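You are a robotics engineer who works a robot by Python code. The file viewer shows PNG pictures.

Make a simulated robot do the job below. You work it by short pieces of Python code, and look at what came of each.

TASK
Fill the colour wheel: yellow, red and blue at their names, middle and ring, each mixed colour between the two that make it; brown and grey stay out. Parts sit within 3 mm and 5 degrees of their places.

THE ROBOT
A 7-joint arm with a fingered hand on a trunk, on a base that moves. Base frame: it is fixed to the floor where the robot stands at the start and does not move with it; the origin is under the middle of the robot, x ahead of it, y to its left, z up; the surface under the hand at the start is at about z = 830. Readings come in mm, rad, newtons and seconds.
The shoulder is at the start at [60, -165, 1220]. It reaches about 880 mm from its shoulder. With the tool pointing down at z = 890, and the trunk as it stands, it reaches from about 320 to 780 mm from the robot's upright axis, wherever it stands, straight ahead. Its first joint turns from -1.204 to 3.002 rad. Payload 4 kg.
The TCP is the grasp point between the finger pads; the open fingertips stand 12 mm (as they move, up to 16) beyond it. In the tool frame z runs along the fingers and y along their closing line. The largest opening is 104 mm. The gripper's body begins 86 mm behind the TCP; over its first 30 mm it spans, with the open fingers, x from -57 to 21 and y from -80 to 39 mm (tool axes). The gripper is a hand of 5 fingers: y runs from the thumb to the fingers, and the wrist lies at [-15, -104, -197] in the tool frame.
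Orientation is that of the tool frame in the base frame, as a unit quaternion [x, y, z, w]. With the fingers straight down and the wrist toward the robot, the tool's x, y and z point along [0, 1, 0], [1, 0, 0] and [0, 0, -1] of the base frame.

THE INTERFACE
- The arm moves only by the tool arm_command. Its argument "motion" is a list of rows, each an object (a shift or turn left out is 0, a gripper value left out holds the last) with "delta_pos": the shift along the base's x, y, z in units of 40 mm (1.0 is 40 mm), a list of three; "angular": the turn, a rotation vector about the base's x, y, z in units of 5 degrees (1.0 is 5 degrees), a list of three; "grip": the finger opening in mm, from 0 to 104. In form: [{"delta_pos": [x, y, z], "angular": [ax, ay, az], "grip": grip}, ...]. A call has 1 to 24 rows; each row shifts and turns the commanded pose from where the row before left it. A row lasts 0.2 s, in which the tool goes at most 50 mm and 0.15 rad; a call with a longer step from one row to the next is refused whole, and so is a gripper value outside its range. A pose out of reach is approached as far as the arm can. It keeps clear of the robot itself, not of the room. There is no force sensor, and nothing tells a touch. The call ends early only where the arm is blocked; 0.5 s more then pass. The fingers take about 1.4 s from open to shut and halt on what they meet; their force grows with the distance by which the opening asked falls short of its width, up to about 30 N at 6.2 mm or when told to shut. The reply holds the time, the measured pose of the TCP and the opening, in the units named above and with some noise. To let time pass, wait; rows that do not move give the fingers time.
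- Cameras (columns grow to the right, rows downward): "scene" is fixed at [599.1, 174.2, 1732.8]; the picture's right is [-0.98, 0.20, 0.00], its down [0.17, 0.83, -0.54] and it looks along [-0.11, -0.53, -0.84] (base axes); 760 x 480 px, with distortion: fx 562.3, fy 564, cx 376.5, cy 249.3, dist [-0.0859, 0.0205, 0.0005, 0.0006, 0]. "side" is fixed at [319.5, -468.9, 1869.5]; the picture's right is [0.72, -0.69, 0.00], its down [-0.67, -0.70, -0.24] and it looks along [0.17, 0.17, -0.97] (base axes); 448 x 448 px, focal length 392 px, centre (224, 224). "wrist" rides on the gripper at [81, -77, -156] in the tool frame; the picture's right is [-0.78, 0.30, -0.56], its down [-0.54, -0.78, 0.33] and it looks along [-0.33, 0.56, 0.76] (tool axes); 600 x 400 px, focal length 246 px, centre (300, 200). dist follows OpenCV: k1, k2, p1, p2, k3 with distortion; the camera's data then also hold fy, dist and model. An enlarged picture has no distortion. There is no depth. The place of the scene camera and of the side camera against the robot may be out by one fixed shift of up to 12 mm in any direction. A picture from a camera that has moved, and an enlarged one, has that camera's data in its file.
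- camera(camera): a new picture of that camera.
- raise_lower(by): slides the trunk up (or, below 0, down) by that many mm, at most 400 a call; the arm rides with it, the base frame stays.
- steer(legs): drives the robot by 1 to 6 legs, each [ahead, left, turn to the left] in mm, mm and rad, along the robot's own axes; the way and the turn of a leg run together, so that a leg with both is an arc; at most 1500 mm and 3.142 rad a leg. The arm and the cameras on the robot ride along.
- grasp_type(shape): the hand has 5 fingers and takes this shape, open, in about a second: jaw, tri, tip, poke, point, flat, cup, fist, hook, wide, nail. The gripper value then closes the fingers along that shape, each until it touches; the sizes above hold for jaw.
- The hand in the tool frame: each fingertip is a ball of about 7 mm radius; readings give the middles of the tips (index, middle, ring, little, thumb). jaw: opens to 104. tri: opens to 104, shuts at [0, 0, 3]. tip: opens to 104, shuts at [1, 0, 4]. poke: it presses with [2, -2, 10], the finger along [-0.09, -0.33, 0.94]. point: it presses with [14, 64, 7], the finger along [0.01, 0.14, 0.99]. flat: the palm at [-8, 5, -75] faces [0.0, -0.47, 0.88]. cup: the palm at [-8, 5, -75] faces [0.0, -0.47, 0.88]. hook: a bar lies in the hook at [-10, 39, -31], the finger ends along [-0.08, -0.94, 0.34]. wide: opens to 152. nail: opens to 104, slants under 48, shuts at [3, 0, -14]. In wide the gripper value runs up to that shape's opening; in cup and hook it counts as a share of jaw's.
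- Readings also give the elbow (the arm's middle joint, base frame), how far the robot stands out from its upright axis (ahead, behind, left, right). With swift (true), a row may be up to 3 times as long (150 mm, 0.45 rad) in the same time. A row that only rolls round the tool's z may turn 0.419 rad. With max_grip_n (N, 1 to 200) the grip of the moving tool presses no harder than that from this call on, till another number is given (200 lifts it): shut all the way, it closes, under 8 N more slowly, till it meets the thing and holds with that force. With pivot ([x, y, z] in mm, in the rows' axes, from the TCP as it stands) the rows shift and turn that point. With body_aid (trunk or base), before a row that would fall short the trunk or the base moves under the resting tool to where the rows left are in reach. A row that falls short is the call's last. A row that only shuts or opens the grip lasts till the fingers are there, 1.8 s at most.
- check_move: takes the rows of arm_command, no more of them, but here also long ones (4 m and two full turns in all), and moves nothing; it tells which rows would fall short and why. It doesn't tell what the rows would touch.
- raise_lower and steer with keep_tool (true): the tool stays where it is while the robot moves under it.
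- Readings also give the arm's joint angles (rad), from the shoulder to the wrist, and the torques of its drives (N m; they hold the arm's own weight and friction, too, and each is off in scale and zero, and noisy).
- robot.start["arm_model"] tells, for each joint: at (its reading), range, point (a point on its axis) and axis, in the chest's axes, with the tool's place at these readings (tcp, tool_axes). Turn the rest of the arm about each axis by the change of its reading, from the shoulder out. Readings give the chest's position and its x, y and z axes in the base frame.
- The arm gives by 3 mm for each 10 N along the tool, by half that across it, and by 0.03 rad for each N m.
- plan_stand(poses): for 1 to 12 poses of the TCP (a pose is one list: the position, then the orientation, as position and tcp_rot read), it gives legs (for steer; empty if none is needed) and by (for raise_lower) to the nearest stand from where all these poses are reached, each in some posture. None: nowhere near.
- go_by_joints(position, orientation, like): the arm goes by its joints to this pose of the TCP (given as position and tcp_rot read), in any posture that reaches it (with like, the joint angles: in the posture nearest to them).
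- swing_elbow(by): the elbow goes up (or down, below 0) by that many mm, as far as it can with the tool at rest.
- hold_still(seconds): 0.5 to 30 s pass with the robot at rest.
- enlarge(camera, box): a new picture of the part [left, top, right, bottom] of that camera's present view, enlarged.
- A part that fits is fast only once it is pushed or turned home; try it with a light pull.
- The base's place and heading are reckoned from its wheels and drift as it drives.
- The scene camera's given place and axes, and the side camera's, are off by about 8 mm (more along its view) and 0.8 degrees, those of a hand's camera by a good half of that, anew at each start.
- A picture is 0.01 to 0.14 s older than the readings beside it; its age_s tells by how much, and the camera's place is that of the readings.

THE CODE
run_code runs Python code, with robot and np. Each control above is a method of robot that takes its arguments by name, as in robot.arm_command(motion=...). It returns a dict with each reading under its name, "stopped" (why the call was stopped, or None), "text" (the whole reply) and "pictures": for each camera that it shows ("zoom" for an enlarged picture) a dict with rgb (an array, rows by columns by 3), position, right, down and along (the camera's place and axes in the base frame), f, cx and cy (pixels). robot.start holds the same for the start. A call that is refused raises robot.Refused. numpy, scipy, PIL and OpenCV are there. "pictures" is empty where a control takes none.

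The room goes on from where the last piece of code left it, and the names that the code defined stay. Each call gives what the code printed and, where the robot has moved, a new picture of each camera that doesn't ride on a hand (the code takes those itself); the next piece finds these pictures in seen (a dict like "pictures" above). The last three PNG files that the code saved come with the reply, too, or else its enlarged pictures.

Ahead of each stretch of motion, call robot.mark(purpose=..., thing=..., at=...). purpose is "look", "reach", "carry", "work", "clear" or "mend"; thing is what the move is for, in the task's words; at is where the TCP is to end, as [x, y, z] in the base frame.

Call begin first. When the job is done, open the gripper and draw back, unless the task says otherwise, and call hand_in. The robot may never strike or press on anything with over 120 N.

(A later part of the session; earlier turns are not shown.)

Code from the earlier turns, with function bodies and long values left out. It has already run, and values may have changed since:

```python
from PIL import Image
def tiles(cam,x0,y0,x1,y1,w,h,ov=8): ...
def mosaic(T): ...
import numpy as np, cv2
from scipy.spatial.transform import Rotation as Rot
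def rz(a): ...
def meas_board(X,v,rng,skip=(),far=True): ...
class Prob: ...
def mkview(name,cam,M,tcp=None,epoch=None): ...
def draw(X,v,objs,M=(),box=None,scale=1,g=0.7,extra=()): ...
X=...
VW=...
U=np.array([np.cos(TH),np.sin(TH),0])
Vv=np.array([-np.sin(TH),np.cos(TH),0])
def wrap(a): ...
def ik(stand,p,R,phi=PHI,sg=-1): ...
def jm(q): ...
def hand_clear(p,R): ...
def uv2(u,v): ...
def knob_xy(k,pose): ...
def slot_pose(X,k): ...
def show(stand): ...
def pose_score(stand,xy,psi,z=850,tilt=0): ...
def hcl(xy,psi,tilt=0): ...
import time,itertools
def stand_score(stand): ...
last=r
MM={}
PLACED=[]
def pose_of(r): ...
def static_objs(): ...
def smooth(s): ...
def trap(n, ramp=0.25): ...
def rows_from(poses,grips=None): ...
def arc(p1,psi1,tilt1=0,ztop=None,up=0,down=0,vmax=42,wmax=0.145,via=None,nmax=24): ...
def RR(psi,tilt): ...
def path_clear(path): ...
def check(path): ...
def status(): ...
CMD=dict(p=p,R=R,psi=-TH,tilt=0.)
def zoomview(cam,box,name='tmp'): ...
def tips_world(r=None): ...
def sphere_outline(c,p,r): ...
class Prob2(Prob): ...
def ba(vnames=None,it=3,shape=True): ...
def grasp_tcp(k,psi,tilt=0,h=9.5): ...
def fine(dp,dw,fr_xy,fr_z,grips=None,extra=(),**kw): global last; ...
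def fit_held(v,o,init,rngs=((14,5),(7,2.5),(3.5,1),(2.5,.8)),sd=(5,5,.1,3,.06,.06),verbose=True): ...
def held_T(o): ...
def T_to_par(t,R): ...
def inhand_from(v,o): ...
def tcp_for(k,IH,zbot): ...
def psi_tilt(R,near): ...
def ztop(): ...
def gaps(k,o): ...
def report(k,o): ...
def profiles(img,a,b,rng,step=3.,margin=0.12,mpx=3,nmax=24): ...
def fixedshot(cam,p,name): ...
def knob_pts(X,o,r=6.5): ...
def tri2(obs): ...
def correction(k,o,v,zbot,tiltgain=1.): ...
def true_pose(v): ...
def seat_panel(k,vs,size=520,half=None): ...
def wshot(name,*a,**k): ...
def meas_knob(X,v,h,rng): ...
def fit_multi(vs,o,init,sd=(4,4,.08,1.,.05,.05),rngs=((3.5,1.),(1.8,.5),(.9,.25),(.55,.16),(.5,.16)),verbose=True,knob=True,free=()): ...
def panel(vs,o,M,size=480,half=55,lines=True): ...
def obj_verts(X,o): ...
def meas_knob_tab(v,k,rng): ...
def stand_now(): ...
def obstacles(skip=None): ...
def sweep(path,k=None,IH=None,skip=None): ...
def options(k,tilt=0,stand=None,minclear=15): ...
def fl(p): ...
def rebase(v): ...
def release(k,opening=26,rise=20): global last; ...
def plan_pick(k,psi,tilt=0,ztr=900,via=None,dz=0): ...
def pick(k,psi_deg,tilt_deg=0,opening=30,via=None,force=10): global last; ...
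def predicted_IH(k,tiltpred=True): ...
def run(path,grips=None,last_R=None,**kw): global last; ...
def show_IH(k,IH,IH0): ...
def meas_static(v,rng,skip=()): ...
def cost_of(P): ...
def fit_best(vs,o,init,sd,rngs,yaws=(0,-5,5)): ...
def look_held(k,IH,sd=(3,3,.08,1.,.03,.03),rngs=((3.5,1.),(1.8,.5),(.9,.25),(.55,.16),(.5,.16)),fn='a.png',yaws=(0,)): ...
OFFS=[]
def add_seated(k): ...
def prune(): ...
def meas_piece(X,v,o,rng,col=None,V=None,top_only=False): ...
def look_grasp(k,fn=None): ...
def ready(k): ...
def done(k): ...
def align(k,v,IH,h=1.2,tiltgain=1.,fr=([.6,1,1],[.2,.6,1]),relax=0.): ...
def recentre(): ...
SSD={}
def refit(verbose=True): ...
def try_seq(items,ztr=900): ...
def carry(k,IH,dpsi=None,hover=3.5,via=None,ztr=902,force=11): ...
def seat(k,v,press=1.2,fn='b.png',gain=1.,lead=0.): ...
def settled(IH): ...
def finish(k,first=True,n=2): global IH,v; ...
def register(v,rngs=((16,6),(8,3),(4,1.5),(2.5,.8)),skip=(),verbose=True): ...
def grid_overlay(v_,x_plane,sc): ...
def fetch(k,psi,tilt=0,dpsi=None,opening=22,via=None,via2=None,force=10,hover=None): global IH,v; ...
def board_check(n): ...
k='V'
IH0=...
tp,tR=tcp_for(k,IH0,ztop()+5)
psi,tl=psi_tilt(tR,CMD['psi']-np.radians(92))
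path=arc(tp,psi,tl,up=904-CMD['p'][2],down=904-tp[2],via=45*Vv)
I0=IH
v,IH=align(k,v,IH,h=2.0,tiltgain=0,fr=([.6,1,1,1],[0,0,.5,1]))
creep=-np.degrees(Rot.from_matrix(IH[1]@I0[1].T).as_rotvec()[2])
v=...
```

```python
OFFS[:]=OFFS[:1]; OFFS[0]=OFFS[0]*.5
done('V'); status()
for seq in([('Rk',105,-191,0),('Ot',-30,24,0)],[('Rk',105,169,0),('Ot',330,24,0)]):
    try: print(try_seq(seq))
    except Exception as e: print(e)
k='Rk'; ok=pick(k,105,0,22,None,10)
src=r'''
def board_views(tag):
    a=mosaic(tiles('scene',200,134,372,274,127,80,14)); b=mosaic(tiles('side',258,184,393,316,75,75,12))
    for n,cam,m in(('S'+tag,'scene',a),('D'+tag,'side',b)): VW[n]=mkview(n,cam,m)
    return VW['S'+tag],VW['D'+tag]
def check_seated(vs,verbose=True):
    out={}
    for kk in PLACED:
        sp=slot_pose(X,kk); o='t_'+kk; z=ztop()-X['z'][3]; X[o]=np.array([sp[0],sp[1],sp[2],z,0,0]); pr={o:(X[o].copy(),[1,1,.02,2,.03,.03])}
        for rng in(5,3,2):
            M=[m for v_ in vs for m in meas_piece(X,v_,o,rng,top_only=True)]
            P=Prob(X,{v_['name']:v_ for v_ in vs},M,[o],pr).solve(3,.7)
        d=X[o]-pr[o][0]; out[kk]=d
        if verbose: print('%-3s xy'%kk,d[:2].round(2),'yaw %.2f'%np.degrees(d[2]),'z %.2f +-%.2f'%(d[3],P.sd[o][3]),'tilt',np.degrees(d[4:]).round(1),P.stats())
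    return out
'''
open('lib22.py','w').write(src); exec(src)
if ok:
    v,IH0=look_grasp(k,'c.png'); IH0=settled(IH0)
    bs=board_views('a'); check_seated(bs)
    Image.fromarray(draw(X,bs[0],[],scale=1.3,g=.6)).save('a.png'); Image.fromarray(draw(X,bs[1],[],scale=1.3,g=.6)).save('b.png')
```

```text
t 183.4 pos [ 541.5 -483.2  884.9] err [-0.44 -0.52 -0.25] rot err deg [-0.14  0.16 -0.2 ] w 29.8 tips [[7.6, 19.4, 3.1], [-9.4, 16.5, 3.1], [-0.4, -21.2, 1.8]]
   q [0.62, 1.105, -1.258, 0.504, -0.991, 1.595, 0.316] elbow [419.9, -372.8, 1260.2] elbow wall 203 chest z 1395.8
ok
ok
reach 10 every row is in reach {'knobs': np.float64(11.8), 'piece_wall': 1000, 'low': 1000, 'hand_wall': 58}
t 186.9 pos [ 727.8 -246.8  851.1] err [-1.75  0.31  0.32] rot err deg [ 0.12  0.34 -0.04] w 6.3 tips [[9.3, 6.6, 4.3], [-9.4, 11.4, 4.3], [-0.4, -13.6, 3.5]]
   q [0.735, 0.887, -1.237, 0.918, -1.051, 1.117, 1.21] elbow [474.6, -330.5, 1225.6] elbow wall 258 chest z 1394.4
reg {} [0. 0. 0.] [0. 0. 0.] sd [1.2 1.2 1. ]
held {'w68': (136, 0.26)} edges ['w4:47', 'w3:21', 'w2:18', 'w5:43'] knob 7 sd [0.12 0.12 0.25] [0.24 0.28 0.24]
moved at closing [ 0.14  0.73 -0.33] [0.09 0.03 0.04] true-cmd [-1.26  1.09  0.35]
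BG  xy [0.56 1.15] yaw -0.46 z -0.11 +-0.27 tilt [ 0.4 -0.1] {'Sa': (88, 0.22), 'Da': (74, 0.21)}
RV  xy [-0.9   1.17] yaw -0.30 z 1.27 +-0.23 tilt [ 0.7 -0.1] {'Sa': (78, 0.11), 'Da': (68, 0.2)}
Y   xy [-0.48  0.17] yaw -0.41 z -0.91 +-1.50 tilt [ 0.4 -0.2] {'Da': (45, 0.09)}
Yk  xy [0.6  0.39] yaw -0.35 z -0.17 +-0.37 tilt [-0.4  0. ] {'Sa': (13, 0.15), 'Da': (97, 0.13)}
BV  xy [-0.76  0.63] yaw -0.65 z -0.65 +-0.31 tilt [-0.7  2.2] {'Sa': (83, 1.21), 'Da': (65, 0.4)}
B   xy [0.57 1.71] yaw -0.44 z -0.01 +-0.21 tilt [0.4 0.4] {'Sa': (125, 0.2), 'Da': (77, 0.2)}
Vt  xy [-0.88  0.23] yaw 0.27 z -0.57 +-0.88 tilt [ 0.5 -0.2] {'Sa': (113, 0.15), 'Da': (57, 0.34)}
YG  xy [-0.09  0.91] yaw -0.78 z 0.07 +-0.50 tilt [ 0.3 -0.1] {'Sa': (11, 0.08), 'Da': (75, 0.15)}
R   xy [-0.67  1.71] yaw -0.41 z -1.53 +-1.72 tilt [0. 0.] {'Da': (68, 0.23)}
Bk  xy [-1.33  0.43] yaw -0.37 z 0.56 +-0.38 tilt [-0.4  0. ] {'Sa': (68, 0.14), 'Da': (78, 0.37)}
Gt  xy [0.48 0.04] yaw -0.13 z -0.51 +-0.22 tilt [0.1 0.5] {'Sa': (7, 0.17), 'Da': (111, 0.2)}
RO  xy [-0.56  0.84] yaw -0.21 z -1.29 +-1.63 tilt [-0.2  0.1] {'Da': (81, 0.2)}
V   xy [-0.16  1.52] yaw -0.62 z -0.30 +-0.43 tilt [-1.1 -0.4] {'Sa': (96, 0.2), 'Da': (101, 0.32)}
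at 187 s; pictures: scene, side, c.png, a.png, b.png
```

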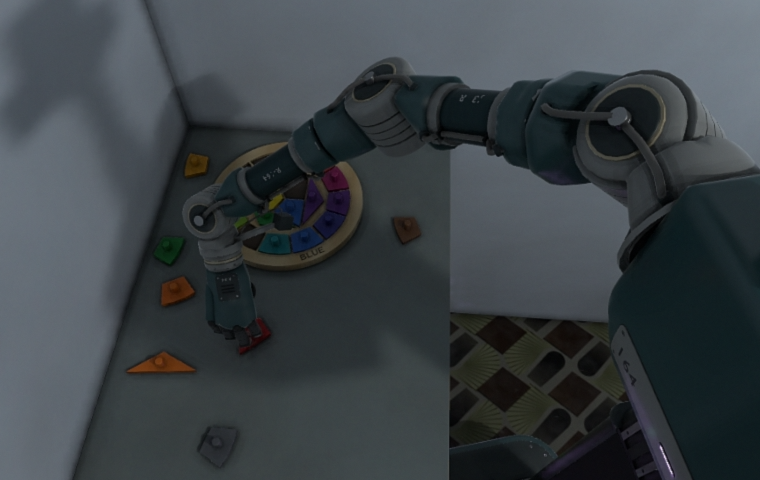

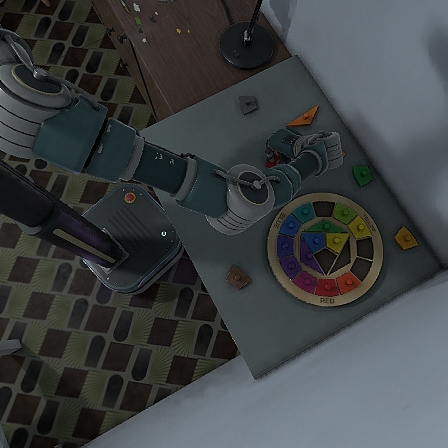

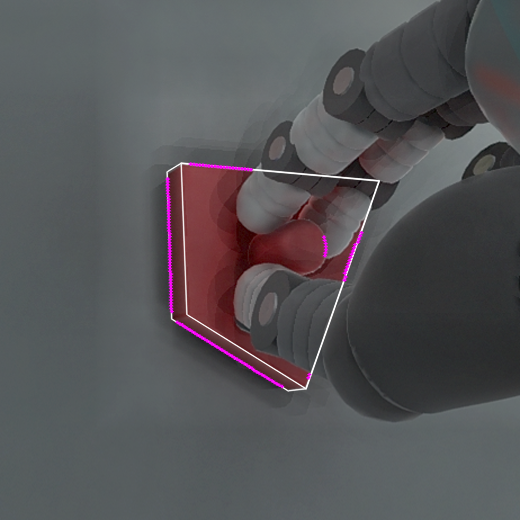

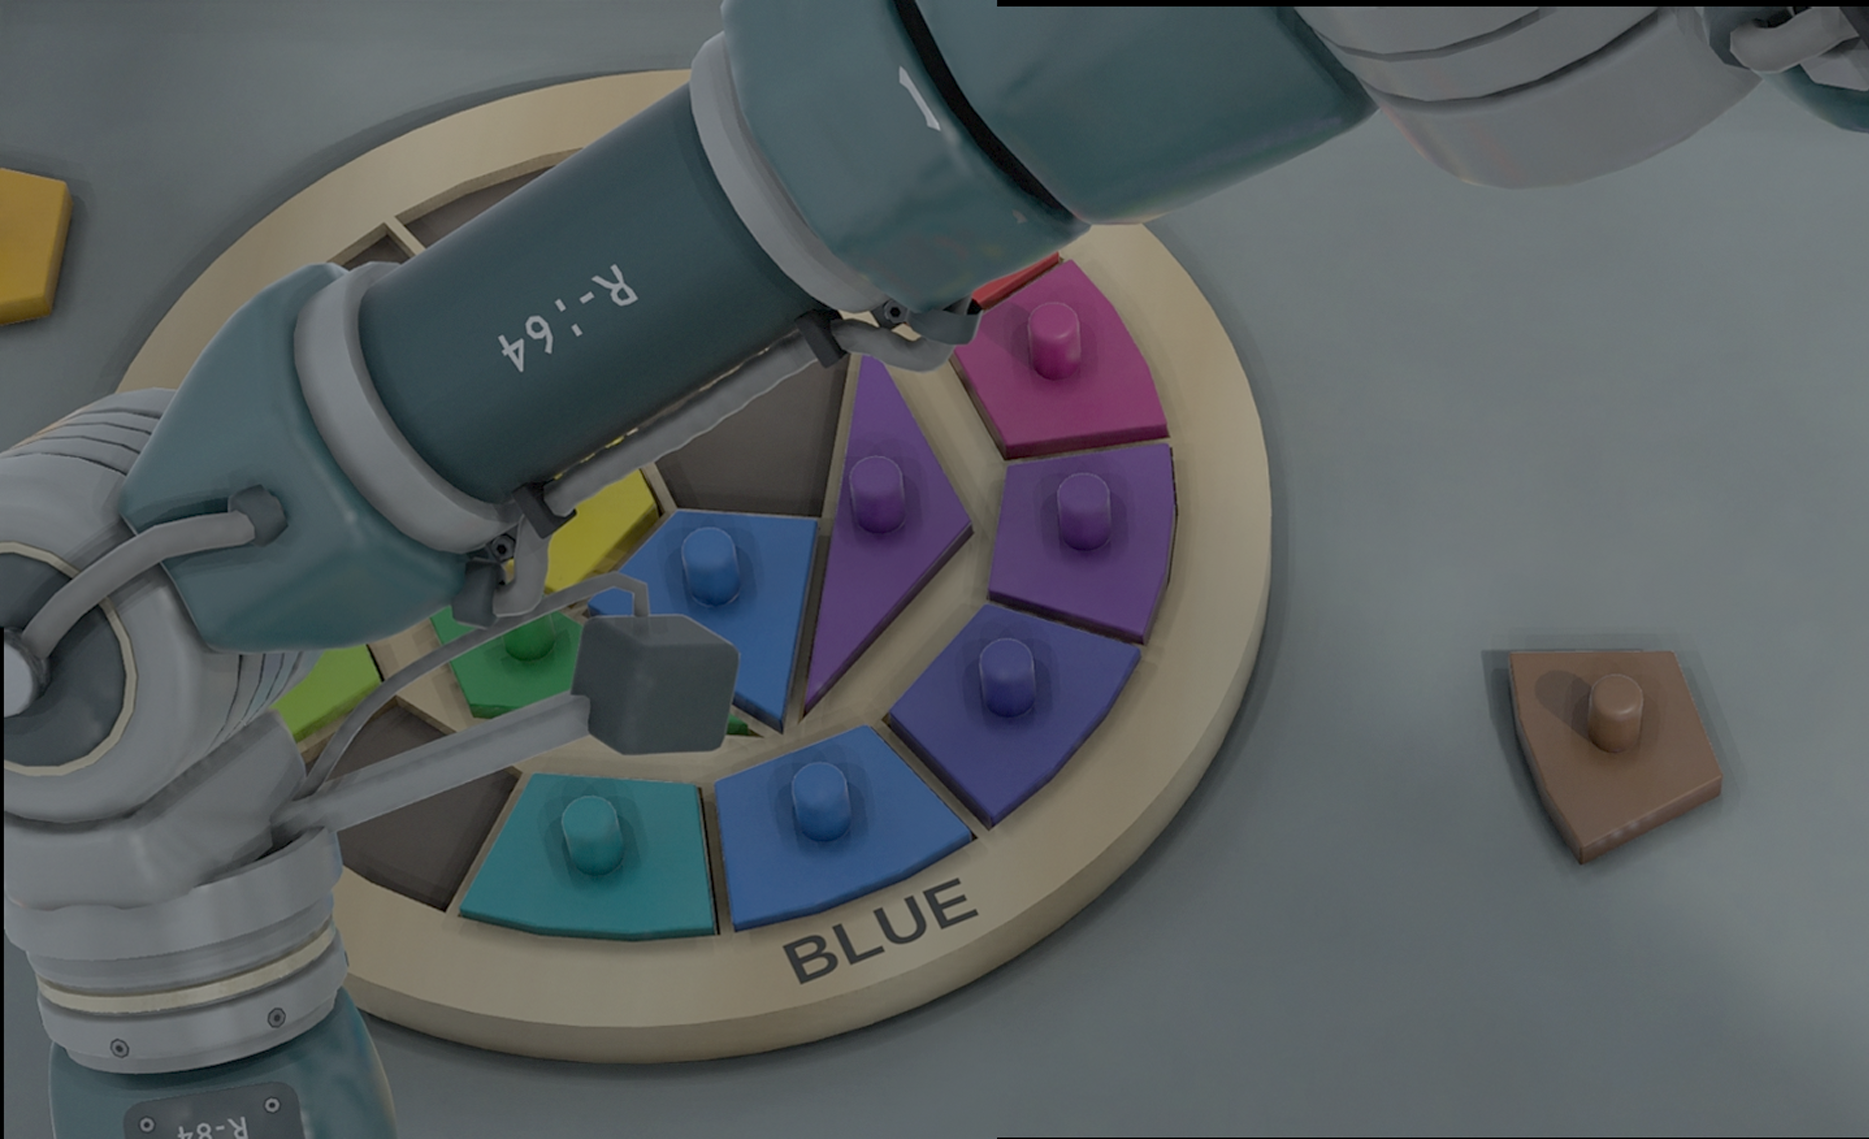

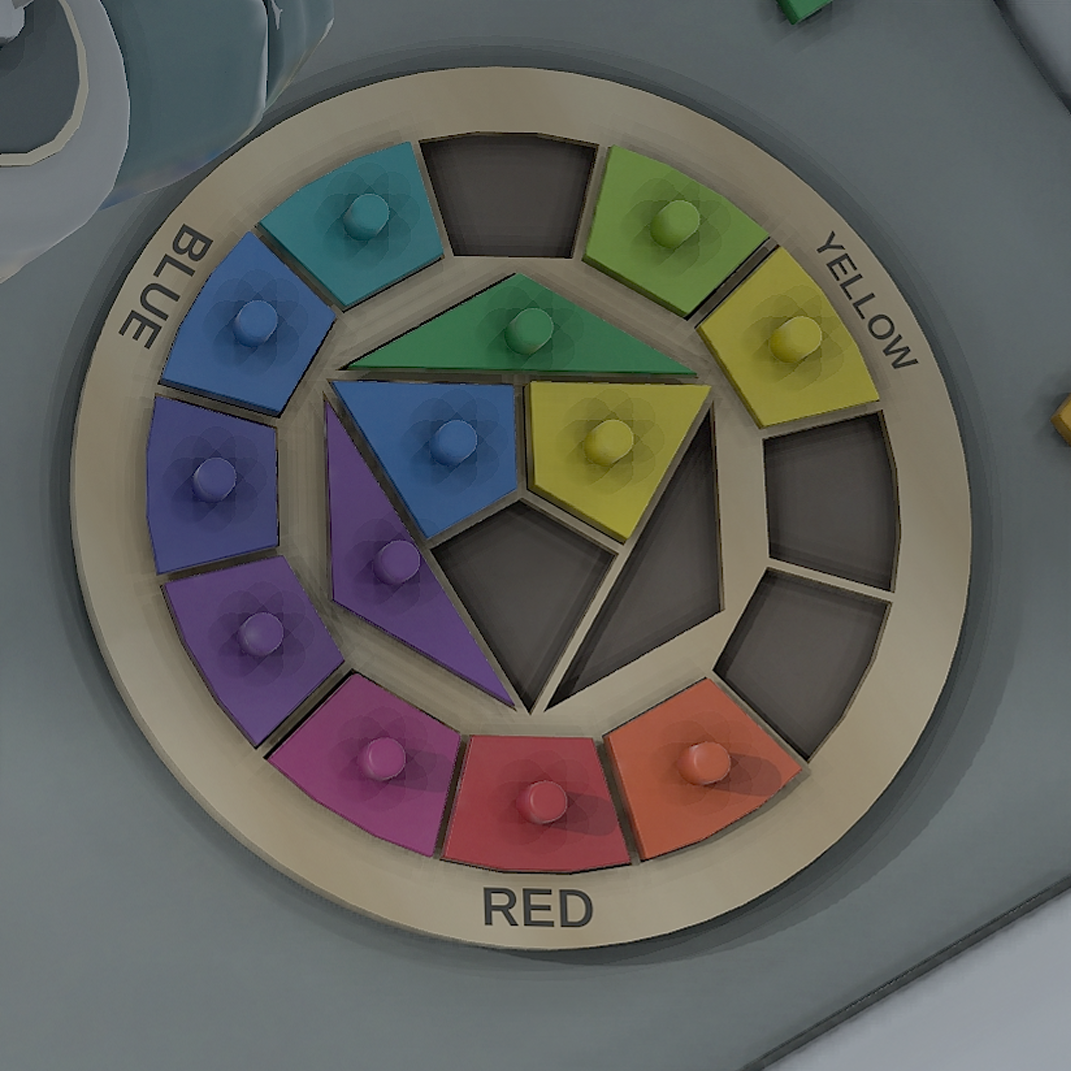

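```python
src=r'''
def move_board(b1):
    b0=X['board']; d=b1[2]-b0[2]
    for kk in PLACED:
        o='s_'+kk
        if o in X: X[o]=np.r_[b1[:2]+rz(d)[:2,:2]@(X[o][:2]-b0[:2]),X[o][2]+d]
    X['board']=b1.copy()
def update_board(vs,skip=(),seated=True):
    b0=X['board'].copy()
    for rng in(6,3,2):
        M=[m for v_ in vs for m in meas_board(X,v_,rng,skip=PLACED+list(skip))]
        P=Prob(X,{v_['name']:v_ for v_ in vs},M,['board'],{'board':(b0.copy(),[1,1,.01])}).solve(3,.8)
    b1=X['board'].copy(); X['board']=b0; move_board(b1)
    print('board shift',((b1-b0)*[1,1,57.3]).round(2),P.stats(),(P.sd['board']*[1,1,57.3]).round(2))
    if seated:
        S=['s_'+kk for kk in PLACED]; pr={o:(X[o].copy(),np.maximum(SSD.get(o,np.array([.6,.6,.012])),[.4,.4,.008])) for o in S}
        for rng in(4,2.5,2):
            M=[m for v_ in vs for o in S for m in meas_piece(X,v_,o,rng)]
            P=Prob(X,{v_['name']:v_ for v_ in vs},M,S,pr).solve(2,.7)
        for o in S: SSD[o]=np.maximum(P.sd[o],[.1,.1,.003])
        print({o[2:]:((X[o]-slot_pose(X,o[2:]))*[1,1,57.3]).round(2).tolist() for o in S})
'''
open('lib23.py','w').write(src); exec(src)
update_board(bs)
if carry(k,IH0,169,hover=5,ztr=904,force=10):
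    v,IH=look_held(k,IH0,yaws=(0,-4,4)); show_IH(k,IH,IH0)
```

```text
board shift [-0.56  0.88 -0.35] {'Sa': (166, 0.11), 'Da': (149, 0.13)} [0.03 0.03 0.02]
{'BG': [0.45, 0.44, -0.12], 'RV': [-0.47, -0.82, 0.02], 'Y': [-0.3, -0.53, -0.59], 'Yk': [1.2, -0.26, -0.04], 'BV': [-1.18, -0.17, 0.04], 'B': [0.53, 0.65, -0.08], 'Vt': [-0.39, -0.5, 0.54], 'YG': [0.29, 0.62, -0.5], 'R': [-0.11, 0.62, -0.0], 'Bk': [-0.41, -0.3, 0.09], 'Gt': [0.23, 0.37, 0.24], 'RO': [0.21, 0.05, 0.09], 'V': [0.15, 0.12, -0.18]}
carry 25 every row is in reach {'knobs': np.float64(9.8), 'piece_wall': 140, 'low': 878, 'hand_wall': 80}
t 192.9 pos [ 623.  -529.   875.5] err [-0.55  1.54  0.42] rot err deg [-0.13 -0.27 -0.08] w 5.2 tips [[8.0, 6.5, 3.0], [-8.8, 9.8, 3.3], [0.7, -9.6, 3.5]]
   q [0.941, 1.232, -1.815, 1.239, -2.286, 1.033, -0.838] elbow [417.5, -393.0, 1312.3] elbow wall 183 chest z 1394.4
reg {'w69': (1192, 0.2)} [-0.62  1.16  0.63] [ 0.2  -0.03 -0.16] sd [0.04 0.04 0.05]
held {'w69': (181, 0.36), 's69': (99, 0.29), 'd69': (22, 0.24)} edges ['w4:60', 'w3:21', 'w2:21', 'w5:58', 's6:44', 's5:38', 's4:17', 'd6:10', 'd3:12'] knob 21 sd [0.06 0.07 0.1 ] [0.11 0.25 0.21]
change in hand [-0.94 -0.96  0.11] [-1.93 -0.41  0.05]
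off xy [-0.95  0.92] yaw -2.1 tilt [-0.41 -0.16] under side over rim 4.49 4.93 gaps [-0.71 -1.79  0.89  0.84]
   knob in tool [-1.73  1.96  4.98] turn from predicted [-0.4  -0.01  1.93] normal [-0.005  0.02  -1.   ]
at 193 s; pictures: scene, side, a.png
```

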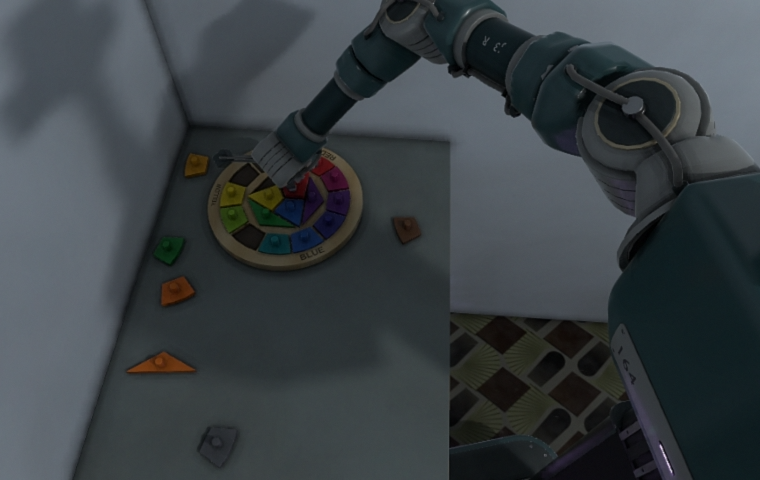

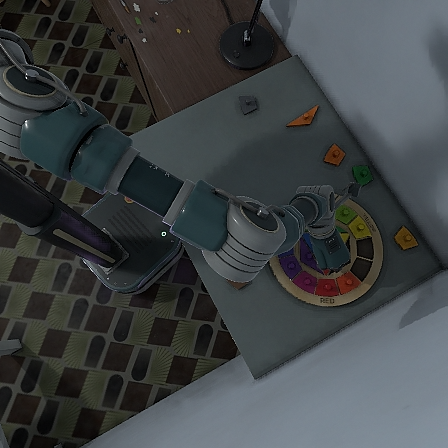

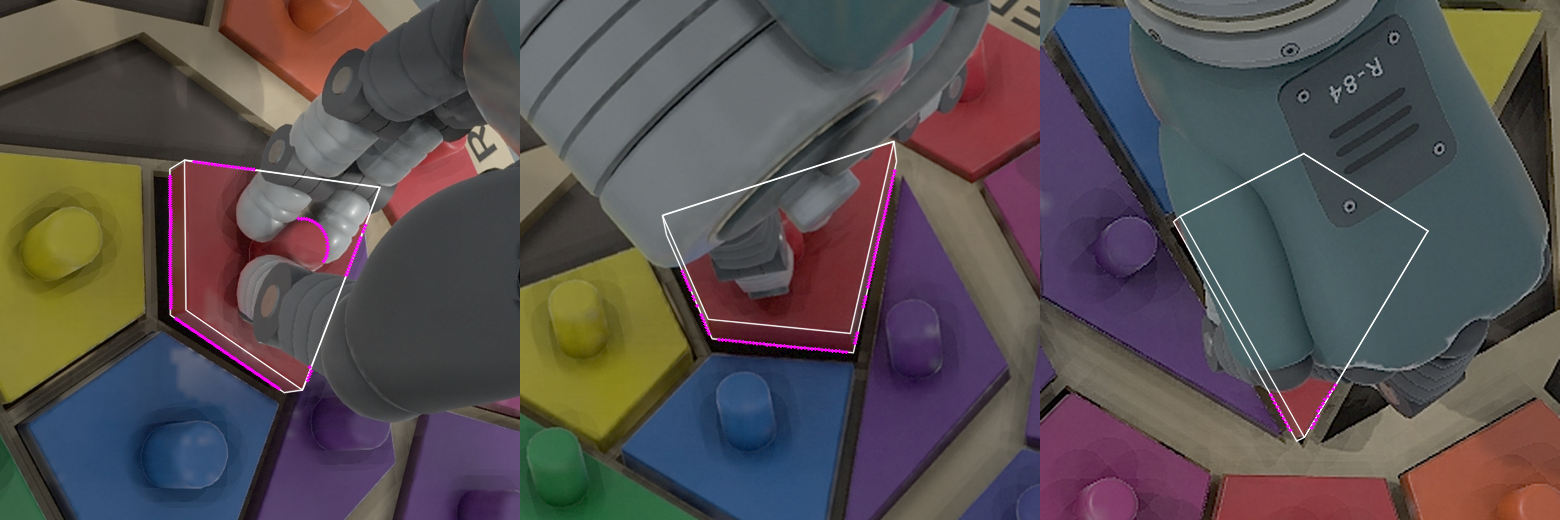

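```python
finish(k); status()
```

```text
correct [ 0.85 -0.56 -3.54] [0.4  0.16 2.1 ]
reg {'w70': (1206, 0.19)} [-0.64 -0.79  1.  ] [-0.02  0.07  0.03] sd [0.04 0.04 0.05]
held {'w70': (181, 0.31), 's70': (86, 0.36), 'd70': (19, 0.14)} edges ['w4:60', 'w3:22', 'w2:20', 'w5:58', 's6:29', 's5:39', 's4:18', 'd6:8', 'd3:11'] knob 21 sd [0.06 0.07 0.1 ] [0.11 0.23 0.2 ]
change in hand [ 0.57 -0.31  0.07] [ 0.88 -1.16 -0.52]
off xy [ 0.65 -0.69] yaw 0.74 tilt [-1.2  -0.49] under side over rim 1.15 2.44 gaps [ 0.99  1.17 -0.61 -0.04]
   true-cmd [0.05 1.14 0.28]
seat [-0.51  0.54 -7.81] [ 0.01 -0.02 -0.95]
reg {'w71': (1223, 0.18)} [ 0.18 -0.13  0.44] [-0.02  0.07 -0.06] sd [0.04 0.04 0.05]
under side now about -4.71 (floor -4.75)
t 194.8 pos [ 624.7 -529.8  865.5] err [0.82 0.76 1.78] rot err deg [ 0.06 -0.23 -0.19] w 5.0 tips [[8.0, 6.5, 3.0], [-7.9, 10.0, 3.9], [0.7, -9.6, 3.5]]
   q [0.923, 1.213, -1.815, 1.203, -2.278, 0.998, -0.857] elbow [424.0, -389.9, 1308.5] elbow wall 188 chest z 1394.5
at 195 s; pictures: scene, side, a.png, b.png
```

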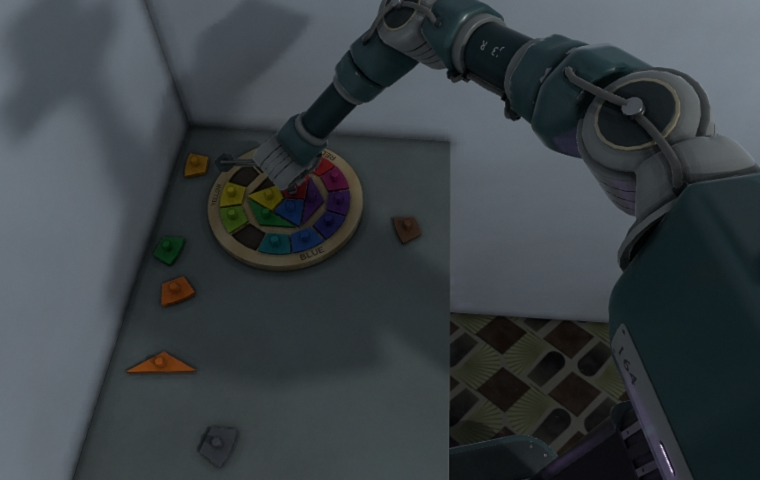

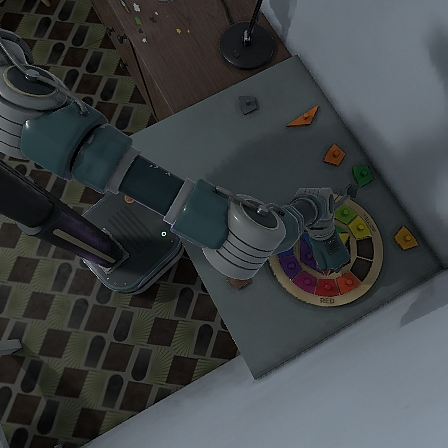

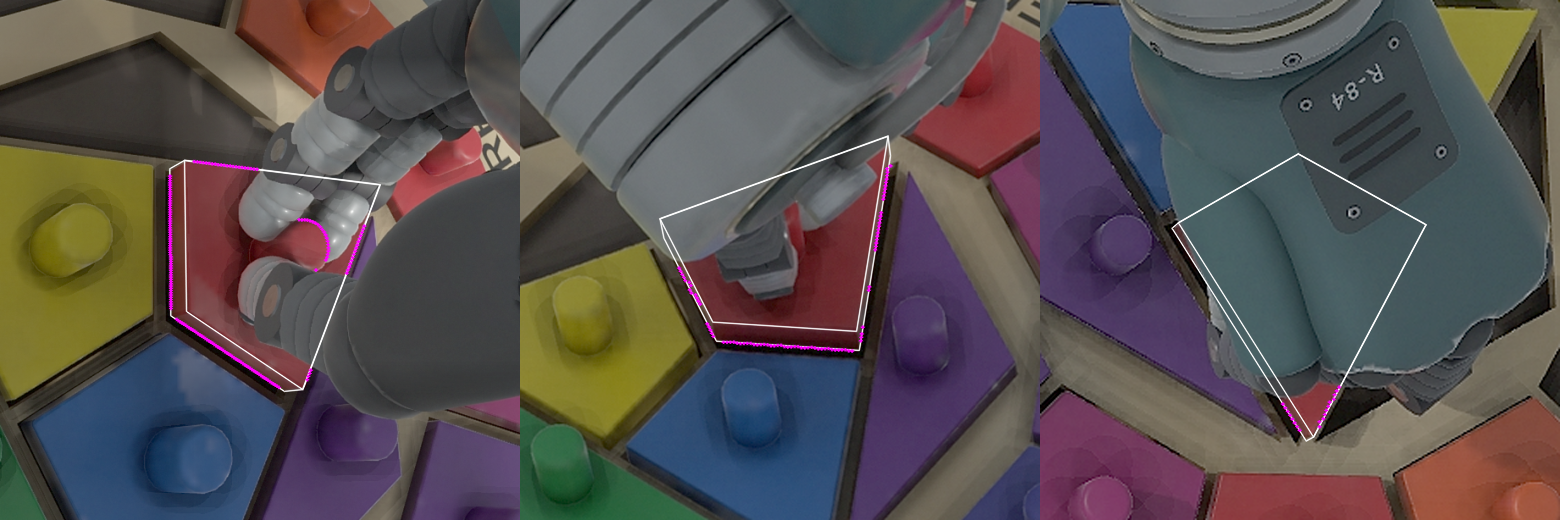

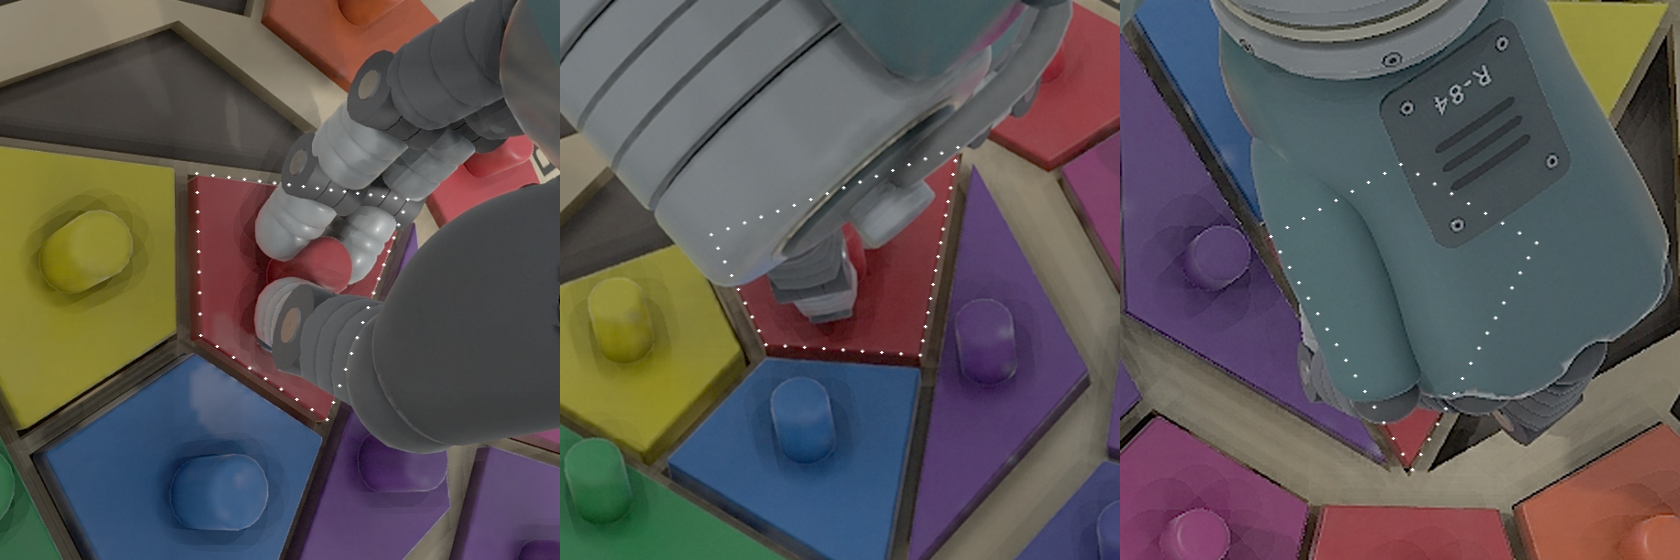

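```python
done('Rk'); k='Ot'
for ps in(310,320,330): print(ps,try_seq([('Ot',ps,24,0)]))
ok=pick(k,320,0,22,None,10)
if ok:
    v,IH0=look_grasp(k,'c.png'); IH0=settled(IH0); MM.pop(v['name'],None)
    bs=board_views('b'); update_board(bs)
    if carry(k,IH0,24,hover=8,ztr=905,force=10):
        v,IH=look_held(k,IH0,yaws=(0,-4,4)); show_IH(k,IH,IH0)
```

```text
310 ok
320 ok
330 ok
reach 12 every row is in reach {'knobs': np.float64(12.3), 'piece_wall': 1000, 'low': 1000, 'hand_wall': 60}
t 200.8 pos [ 883.9 -210.2  852.6] err [0.2  0.58 1.82] rot err deg [ 0.18  0.18 -0.15] w 2.8 tips [[9.2, 7.6, 4.1], [-8.8, 8.3, 4.3], [1.0, -13.1, 4.5]]
   q [1.077, 0.545, -1.819, 0.972, -2.452, 1.014, -1.203] elbow [577.2, -238.5, 1245.3] elbow wall 313 chest z 1393.6
reg {'w72': (10, 0.14)} [ 0.49  0.04 -0.1 ] [ 0.01 -0.    0.02] sd [0.5  1.07 0.62]
held {'w72': (143, 0.16)} edges ['w1:33', 'w3:60', 'w2:40'] knob 10 sd [0.19 0.18 0.26] [0.2  0.26 0.27]
moved at closing [-0.11  1.85 -0.08] [ 0.01 -0.16  0.1 ] true-cmd [1.32 0.66 2.34]
board shift [-0.    0.01  0.01] {'Sb': (141, 0.08), 'Db': (128, 0.13)} [0.05 0.04 0.03]
{'BG': [0.45, 0.38, -0.15], 'RV': [0.12, -0.53, -0.19], 'Y': [-0.23, -0.48, -0.43], 'Yk': [1.15, -0.27, 0.0], 'BV': [-1.17, -0.15, 0.12], 'B': [0.54, 0.64, -0.13], 'Vt': [-0.42, -0.49, 0.43], 'YG': [0.37, 0.5, -0.65], 'R': [-0.11, 0.61, -0.02], 'Bk': [-0.41, 1.21, -0.0], 'Gt': [0.35, 0.37, 0.15], 'RO': [0.21, 0.04, 0.1], 'V': [0.13, 0.17, -0.28], 'Rk': [0.17, 0.6, -0.44]}
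carry 13 every row is in reach {'knobs': np.float64(12.8), 'piece_wall': 42, 'low': 867, 'hand_wall': 60}
t 203.9 pos [ 657.8 -561.2  880.2] err [0.51 0.91 0.39] rot err deg [ 0.14 -0.29  0.02] w 3.2 tips [[9.5, 9.2, 4.2], [-9.0, 7.7, 4.5], [0.8, -10.3, 2.8]]
   q [0.787, 1.347, -1.758, 1.072, -2.693, 0.054, -1.536] elbow [379.8, -403.6, 1323.0] elbow wall 163 chest z 1394.6
reg {'w73': (1366, 0.3)} [ 0.49 -0.71 -0.14] [-0.12 -0.04  0.02] sd [0.05 0.04 0.06]
held {'w73': (144, 0.18), 's73': (135, 0.34), 'd73': (23, 0.13)} edges ['w1:31', 'w3:59', 'w2:41', 's2:42', 's1:33', 's3:60', 'd2:14', 'd3:9'] knob 13 sd [0.11 0.15 0.22] [0.18 0.42 0.25]
change in hand [2.23 0.39 1.31] [-1.36  2.21 -0.29]
off xy [2.75 1.15] yaw -1.46 tilt [ 2.25 -0.46] under side over rim 9.72 11.99 gaps [ 2.29 -1.94 -1.23]
   knob in tool [0.8  1.45 5.49] turn from predicted [0.93 2.   1.4 ] normal [-0.037  0.035 -0.999]
at 204 s; pictures: scene, side, c.png, a.png
```

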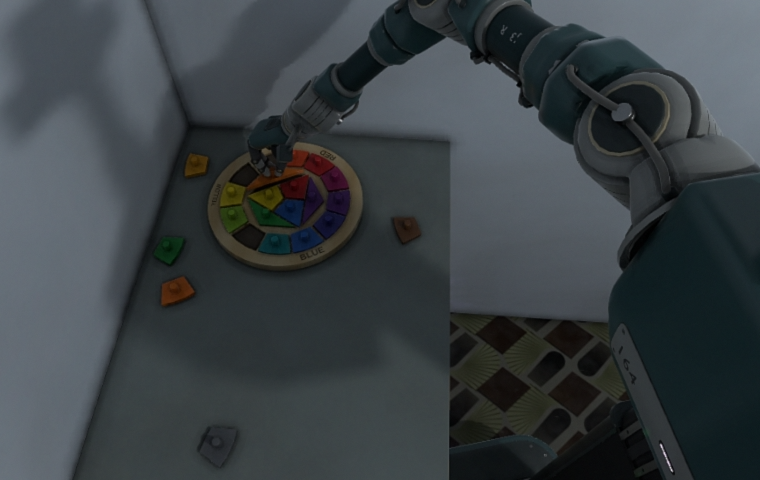

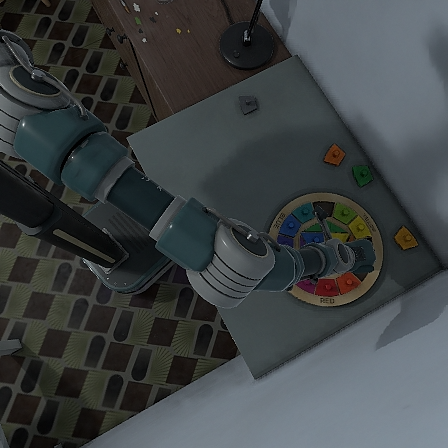

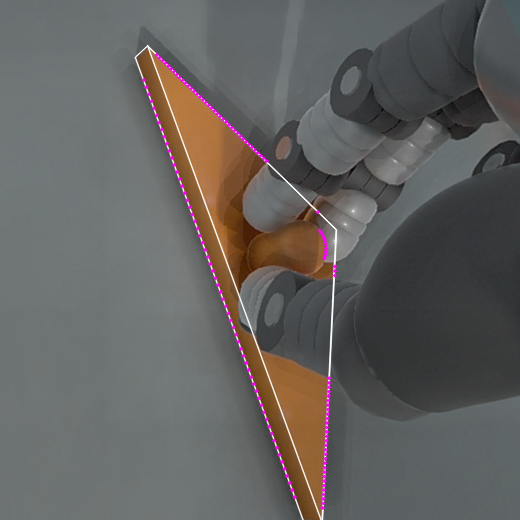

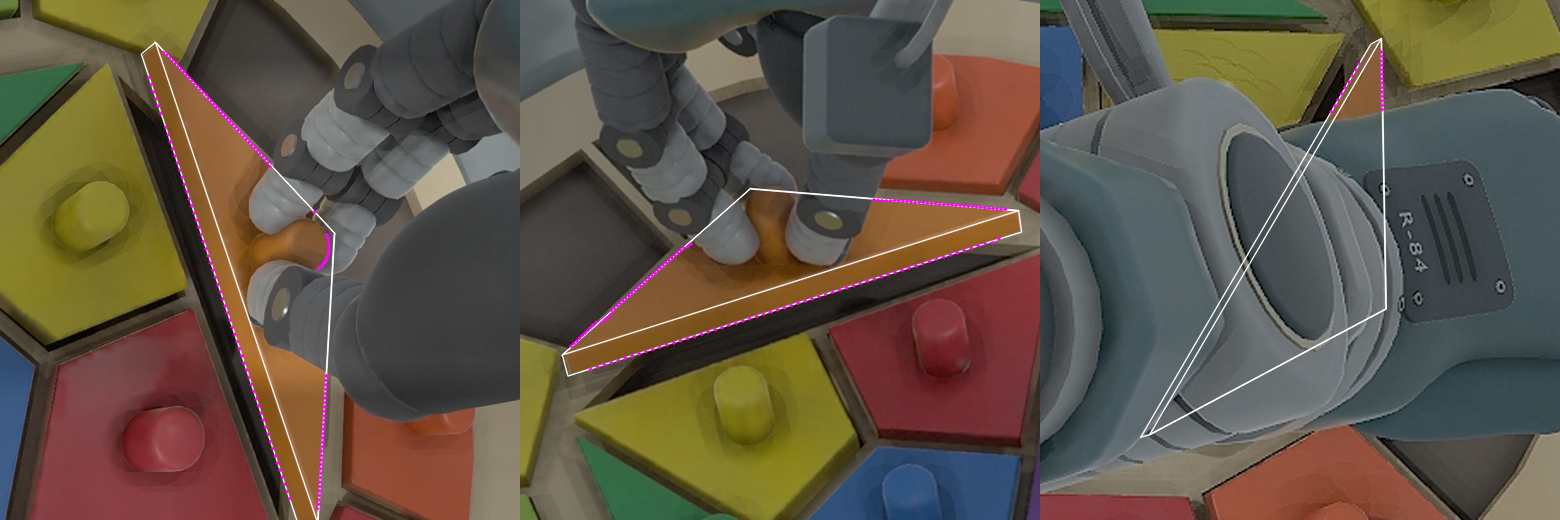

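```python
dp,dw=correction(k,'h_'+k,v,ztop()+2)
c=robot.check_move(motion=[{'delta_pos':list(dp/40),'angular':list(np.degrees(dw)/5)},{'delta_pos':[0,0,-.2]}])['text'].split('\nfinger')[0]; print(c)
if 'every row' in c:
    I0=IH
    v,IH=align(k,v,IH,h=2.0,relax=.2,fr=([.5,1,1,1],[.15,.45,.8,1])); status()
    creep=-np.degrees(Rot.from_matrix(IH[1]@I0[1].T).as_rotvec()[2]); print(creep)
    if gaps(k,'h_'+k).min()>-0.5 and obj_verts(X,'h_'+k)[:,2].min()>ztop()+.1 or ready(k): v=seat(k,v,gain=.85,lead=.15*creep); status()
```

```text
every row is in reach
correct [-2.49 -0.15 -8.29] [-2.25  0.43  1.46]
reg {'w74': (1295, 0.27)} [ 0.46  0.65 -0.99] [-0.06  0.06  0.03] sd [0.05 0.04 0.05]
held {'w74': (145, 0.23), 's74': (130, 0.48), 'd74': (16, 0.13)} edges ['w1:31', 'w3:60', 'w2:41', 's2:42', 's1:33', 's3:55', 'd2:11', 'd3:5'] knob 13 sd [0.11 0.16 0.22] [0.19 0.38 0.26]
change in hand [-0.03  0.06  0.1 ] [0.29 0.17 0.24]
off xy [-0.09 -0.01] yaw 0.07 tilt [0.38 0.42] under side over rim 0.67 1.32 gaps [0.56 0.78 0.61]
   true-cmd [ 0.37  0.45 -0.19]
t 205.2 pos [ 654.9 -561.2  872.3] err [0.1  1.07 0.78] rot err deg [ 0.5   0.07 -0.44] w 3.0 tips [[9.5, 9.2, 4.2], [-9.0, 7.7, 4.5], [0.8, -10.3, 2.8]]
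   q [0.658, 1.332, -1.604, 1.059, -2.777, 0.082, -1.531] elbow [376.2, -404.2, 1312.9] elbow wall 161 chest z 1394.5
0.30210667073395625
seat [ 0.08  0.01 -6.82] [-0.    0.   -0.12]
reg {'w75': (1297, 0.26)} [ 1.01 -0.01 -0.06] [-0.15  0.01 -0.03] sd [0.05 0.04 0.05]
under side now about -4.32 (floor -4.75)
t 206.2 pos [ 655.5 -562.2  866. ] err [0.62 0.06 1.3 ] rot err deg [ 0.36 -0.15 -0.16] w 3.1 tips [[9.5, 9.2, 4.2], [-9.1, 7.2, 5.2], [0.8, -10.3, 2.8]]
   q [0.625, 1.314, -1.571, 1.037, -2.789, 0.075, -1.525] elbow [379.0, -401.9, 1306.1] elbow wall 164 chest z 1394.6
at 206 s; pictures: scene, side, a.png, b.png
```

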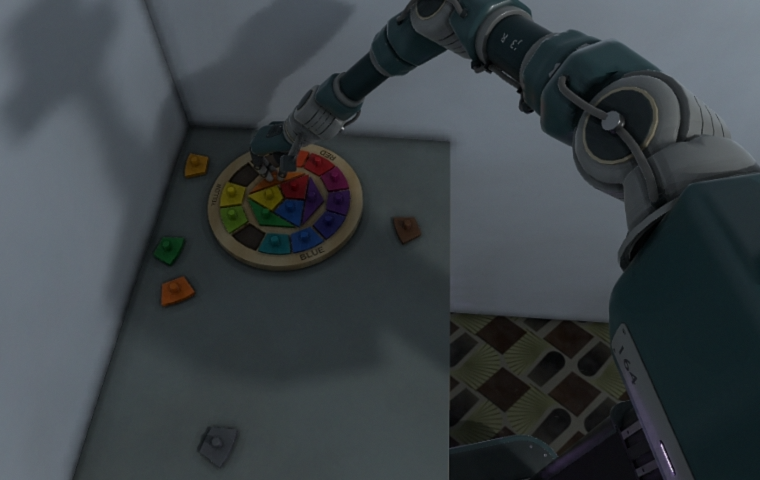

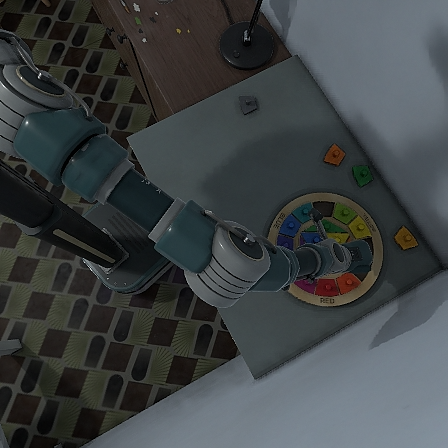

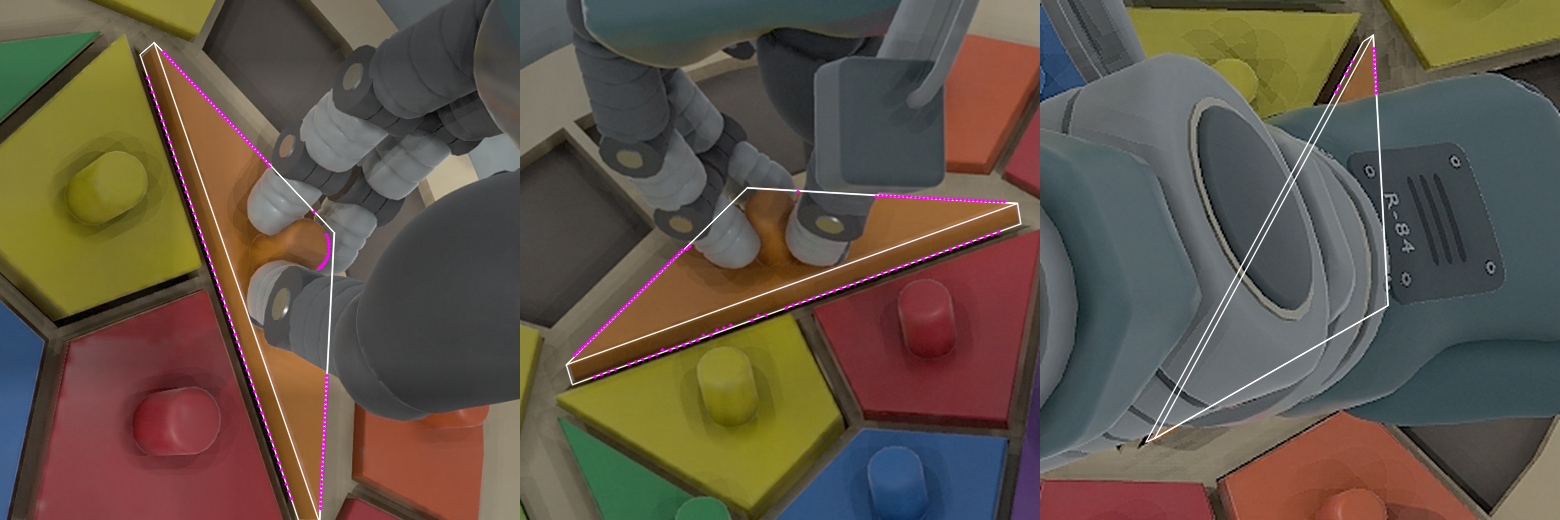

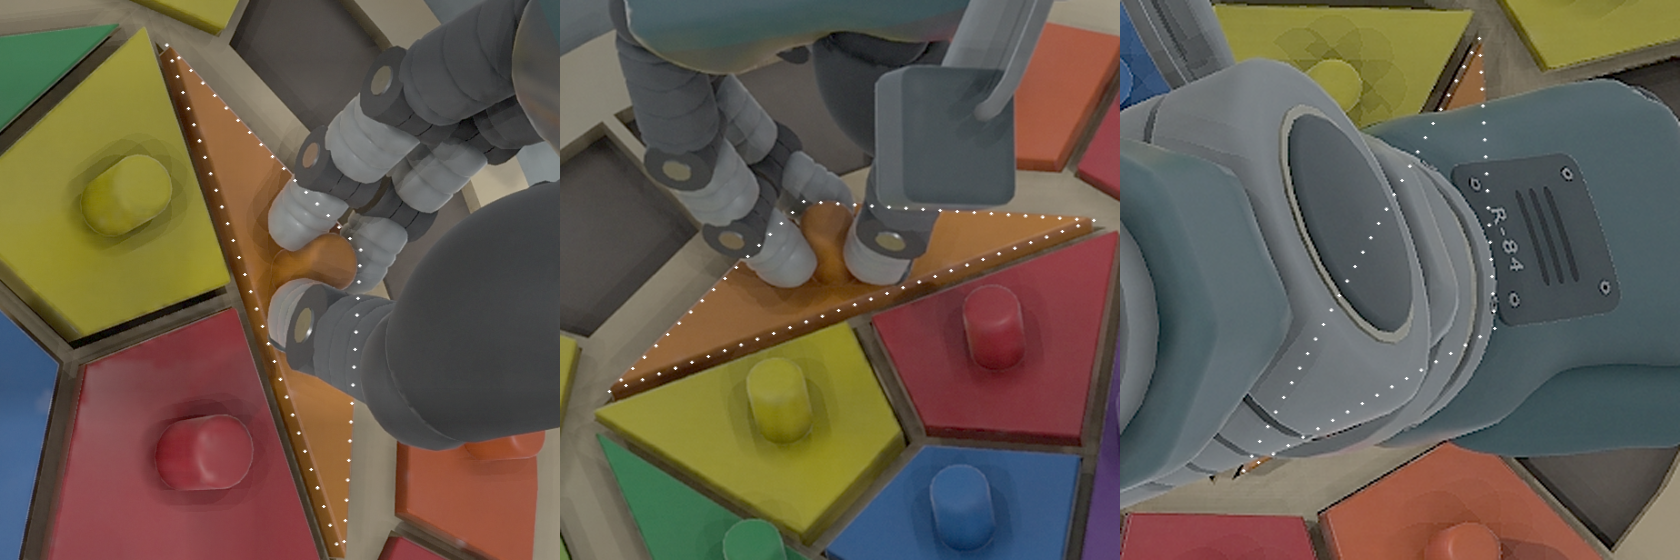

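```python
PHs2=np.radians(np.arange(20,121,10.))
def ps2(stand,p,psi):
    R=RR(np.radians(psi),0); best=-1
    for sg in(-1,1):
        r=ik(stand,p,R,PHs2,sg)
        if r is None: return -1,0
        q,E,Wp=r; m=np.minimum(jm(q),q[:,3]-.3); best=max(best,np.sort(m)[-3])
    return best,q[0,3]
tasks=[('YO',-45,-34),('G',-45,-108),('O',50,182),('O',60,182)]
for u,vv,zs in itertools.product((270,290,310),(60,80,100),(1395,1340)):
    b=uv2(u,vv); st_=(b[0],b[1],0,zs); o=[]
    for kk,ps,d in tasks:
        e=knob_xy(kk,slot_pose(X,kk)); o.append('%s %.2f/%.2f'%(kk,ps2(st_,grasp_tcp(kk,np.radians(ps)),ps)[0],ps2(st_,np.array([e[0],e[1],862]),ps+d)[0]))
    print(u,vv,zs,o)
for ps in(40,50,60,70):
    e=knob_xy('O',slot_pose(X,'O')); print(ps,round(hand_clear(grasp_tcp('O',np.radians(ps)),RR(np.radians(ps),0))),round(hcl(e,np.radians(ps+182))))
c=np.array(last['chest position']); print(c@U,c@Vv,last['robot x, y, heading'],last['stands out'])
```

```text
270 60 1395 ['YO -1.00/0.78', 'G 0.59/0.38', 'O 0.57/0.33', 'O 0.43/0.49']
270 60 1340 ['YO 0.37/0.70', 'G 0.80/0.30', 'O 0.78/0.47', 'O 0.67/0.51']
270 80 1395 ['YO -1.00/0.73', 'G 0.58/0.38', 'O 0.53/0.22', 'O 0.39/0.41']
270 80 1340 ['YO 0.27/0.74', 'G 0.79/0.30', 'O 0.75/0.49', 'O 0.64/0.54']
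270 100 1395 ['YO -1.00/0.68', 'G 0.56/0.39', 'O 0.49/0.07', 'O 0.33/0.32']
270 100 1340 ['YO 0.12/0.79', 'G 0.77/0.30', 'O 0.72/0.44', 'O 0.60/0.57']
290 60 1395 ['YO 0.21/0.79', 'G 0.72/0.38', 'O 0.69/0.49', 'O 0.58/0.61']
290 60 1340 ['YO 0.52/0.71', 'G 0.84/0.30', 'O 0.89/0.45', 'O 0.79/0.50']
290 80 1395 ['YO 0.05/0.83', 'G 0.70/0.38', 'O 0.66/0.41', 'O 0.54/0.55']
290 80 1340 ['YO 0.44/0.77', 'G 0.87/0.30', 'O 0.86/0.48', 'O 0.76/0.52']
290 100 1395 ['YO -1.00/0.78', 'G 0.68/0.39', 'O 0.62/0.31', 'O 0.50/0.48']
290 100 1340 ['YO 0.35/0.81', 'G 0.88/0.30', 'O 0.83/0.50', 'O 0.72/0.55']
310 60 1395 ['YO 0.40/0.76', 'G 0.82/0.38', 'O 0.80/0.54', 'O 0.70/0.59']
310 60 1340 ['YO 0.65/0.72', 'G 0.81/0.31', 'O 0.98/0.44', 'O 0.89/0.48']
310 80 1395 ['YO 0.30/0.80', 'G 0.81/0.38', 'O 0.77/0.55', 'O 0.67/0.58']
310 80 1340 ['YO 0.58/0.75', 'G 0.84/0.30', 'O 0.96/0.46', 'O 0.86/0.51']
310 100 1395 ['YO 0.17/0.85', 'G 0.79/0.39', 'O 0.74/0.47', 'O 0.63/0.60']
310 100 1340 ['YO 0.50/0.79', 'G 0.87/0.30', 'O 0.93/0.49', 'O 0.83/0.54']
40 32 55
50 28 56
60 26 60
70 25 67
227.13995507938628 146.3221473548498 [253.7, 86.6, 0.001] [441.0, 240.0, 240.0, 710.0]
at 206 s; pictures: none, as the robot has not moved
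```

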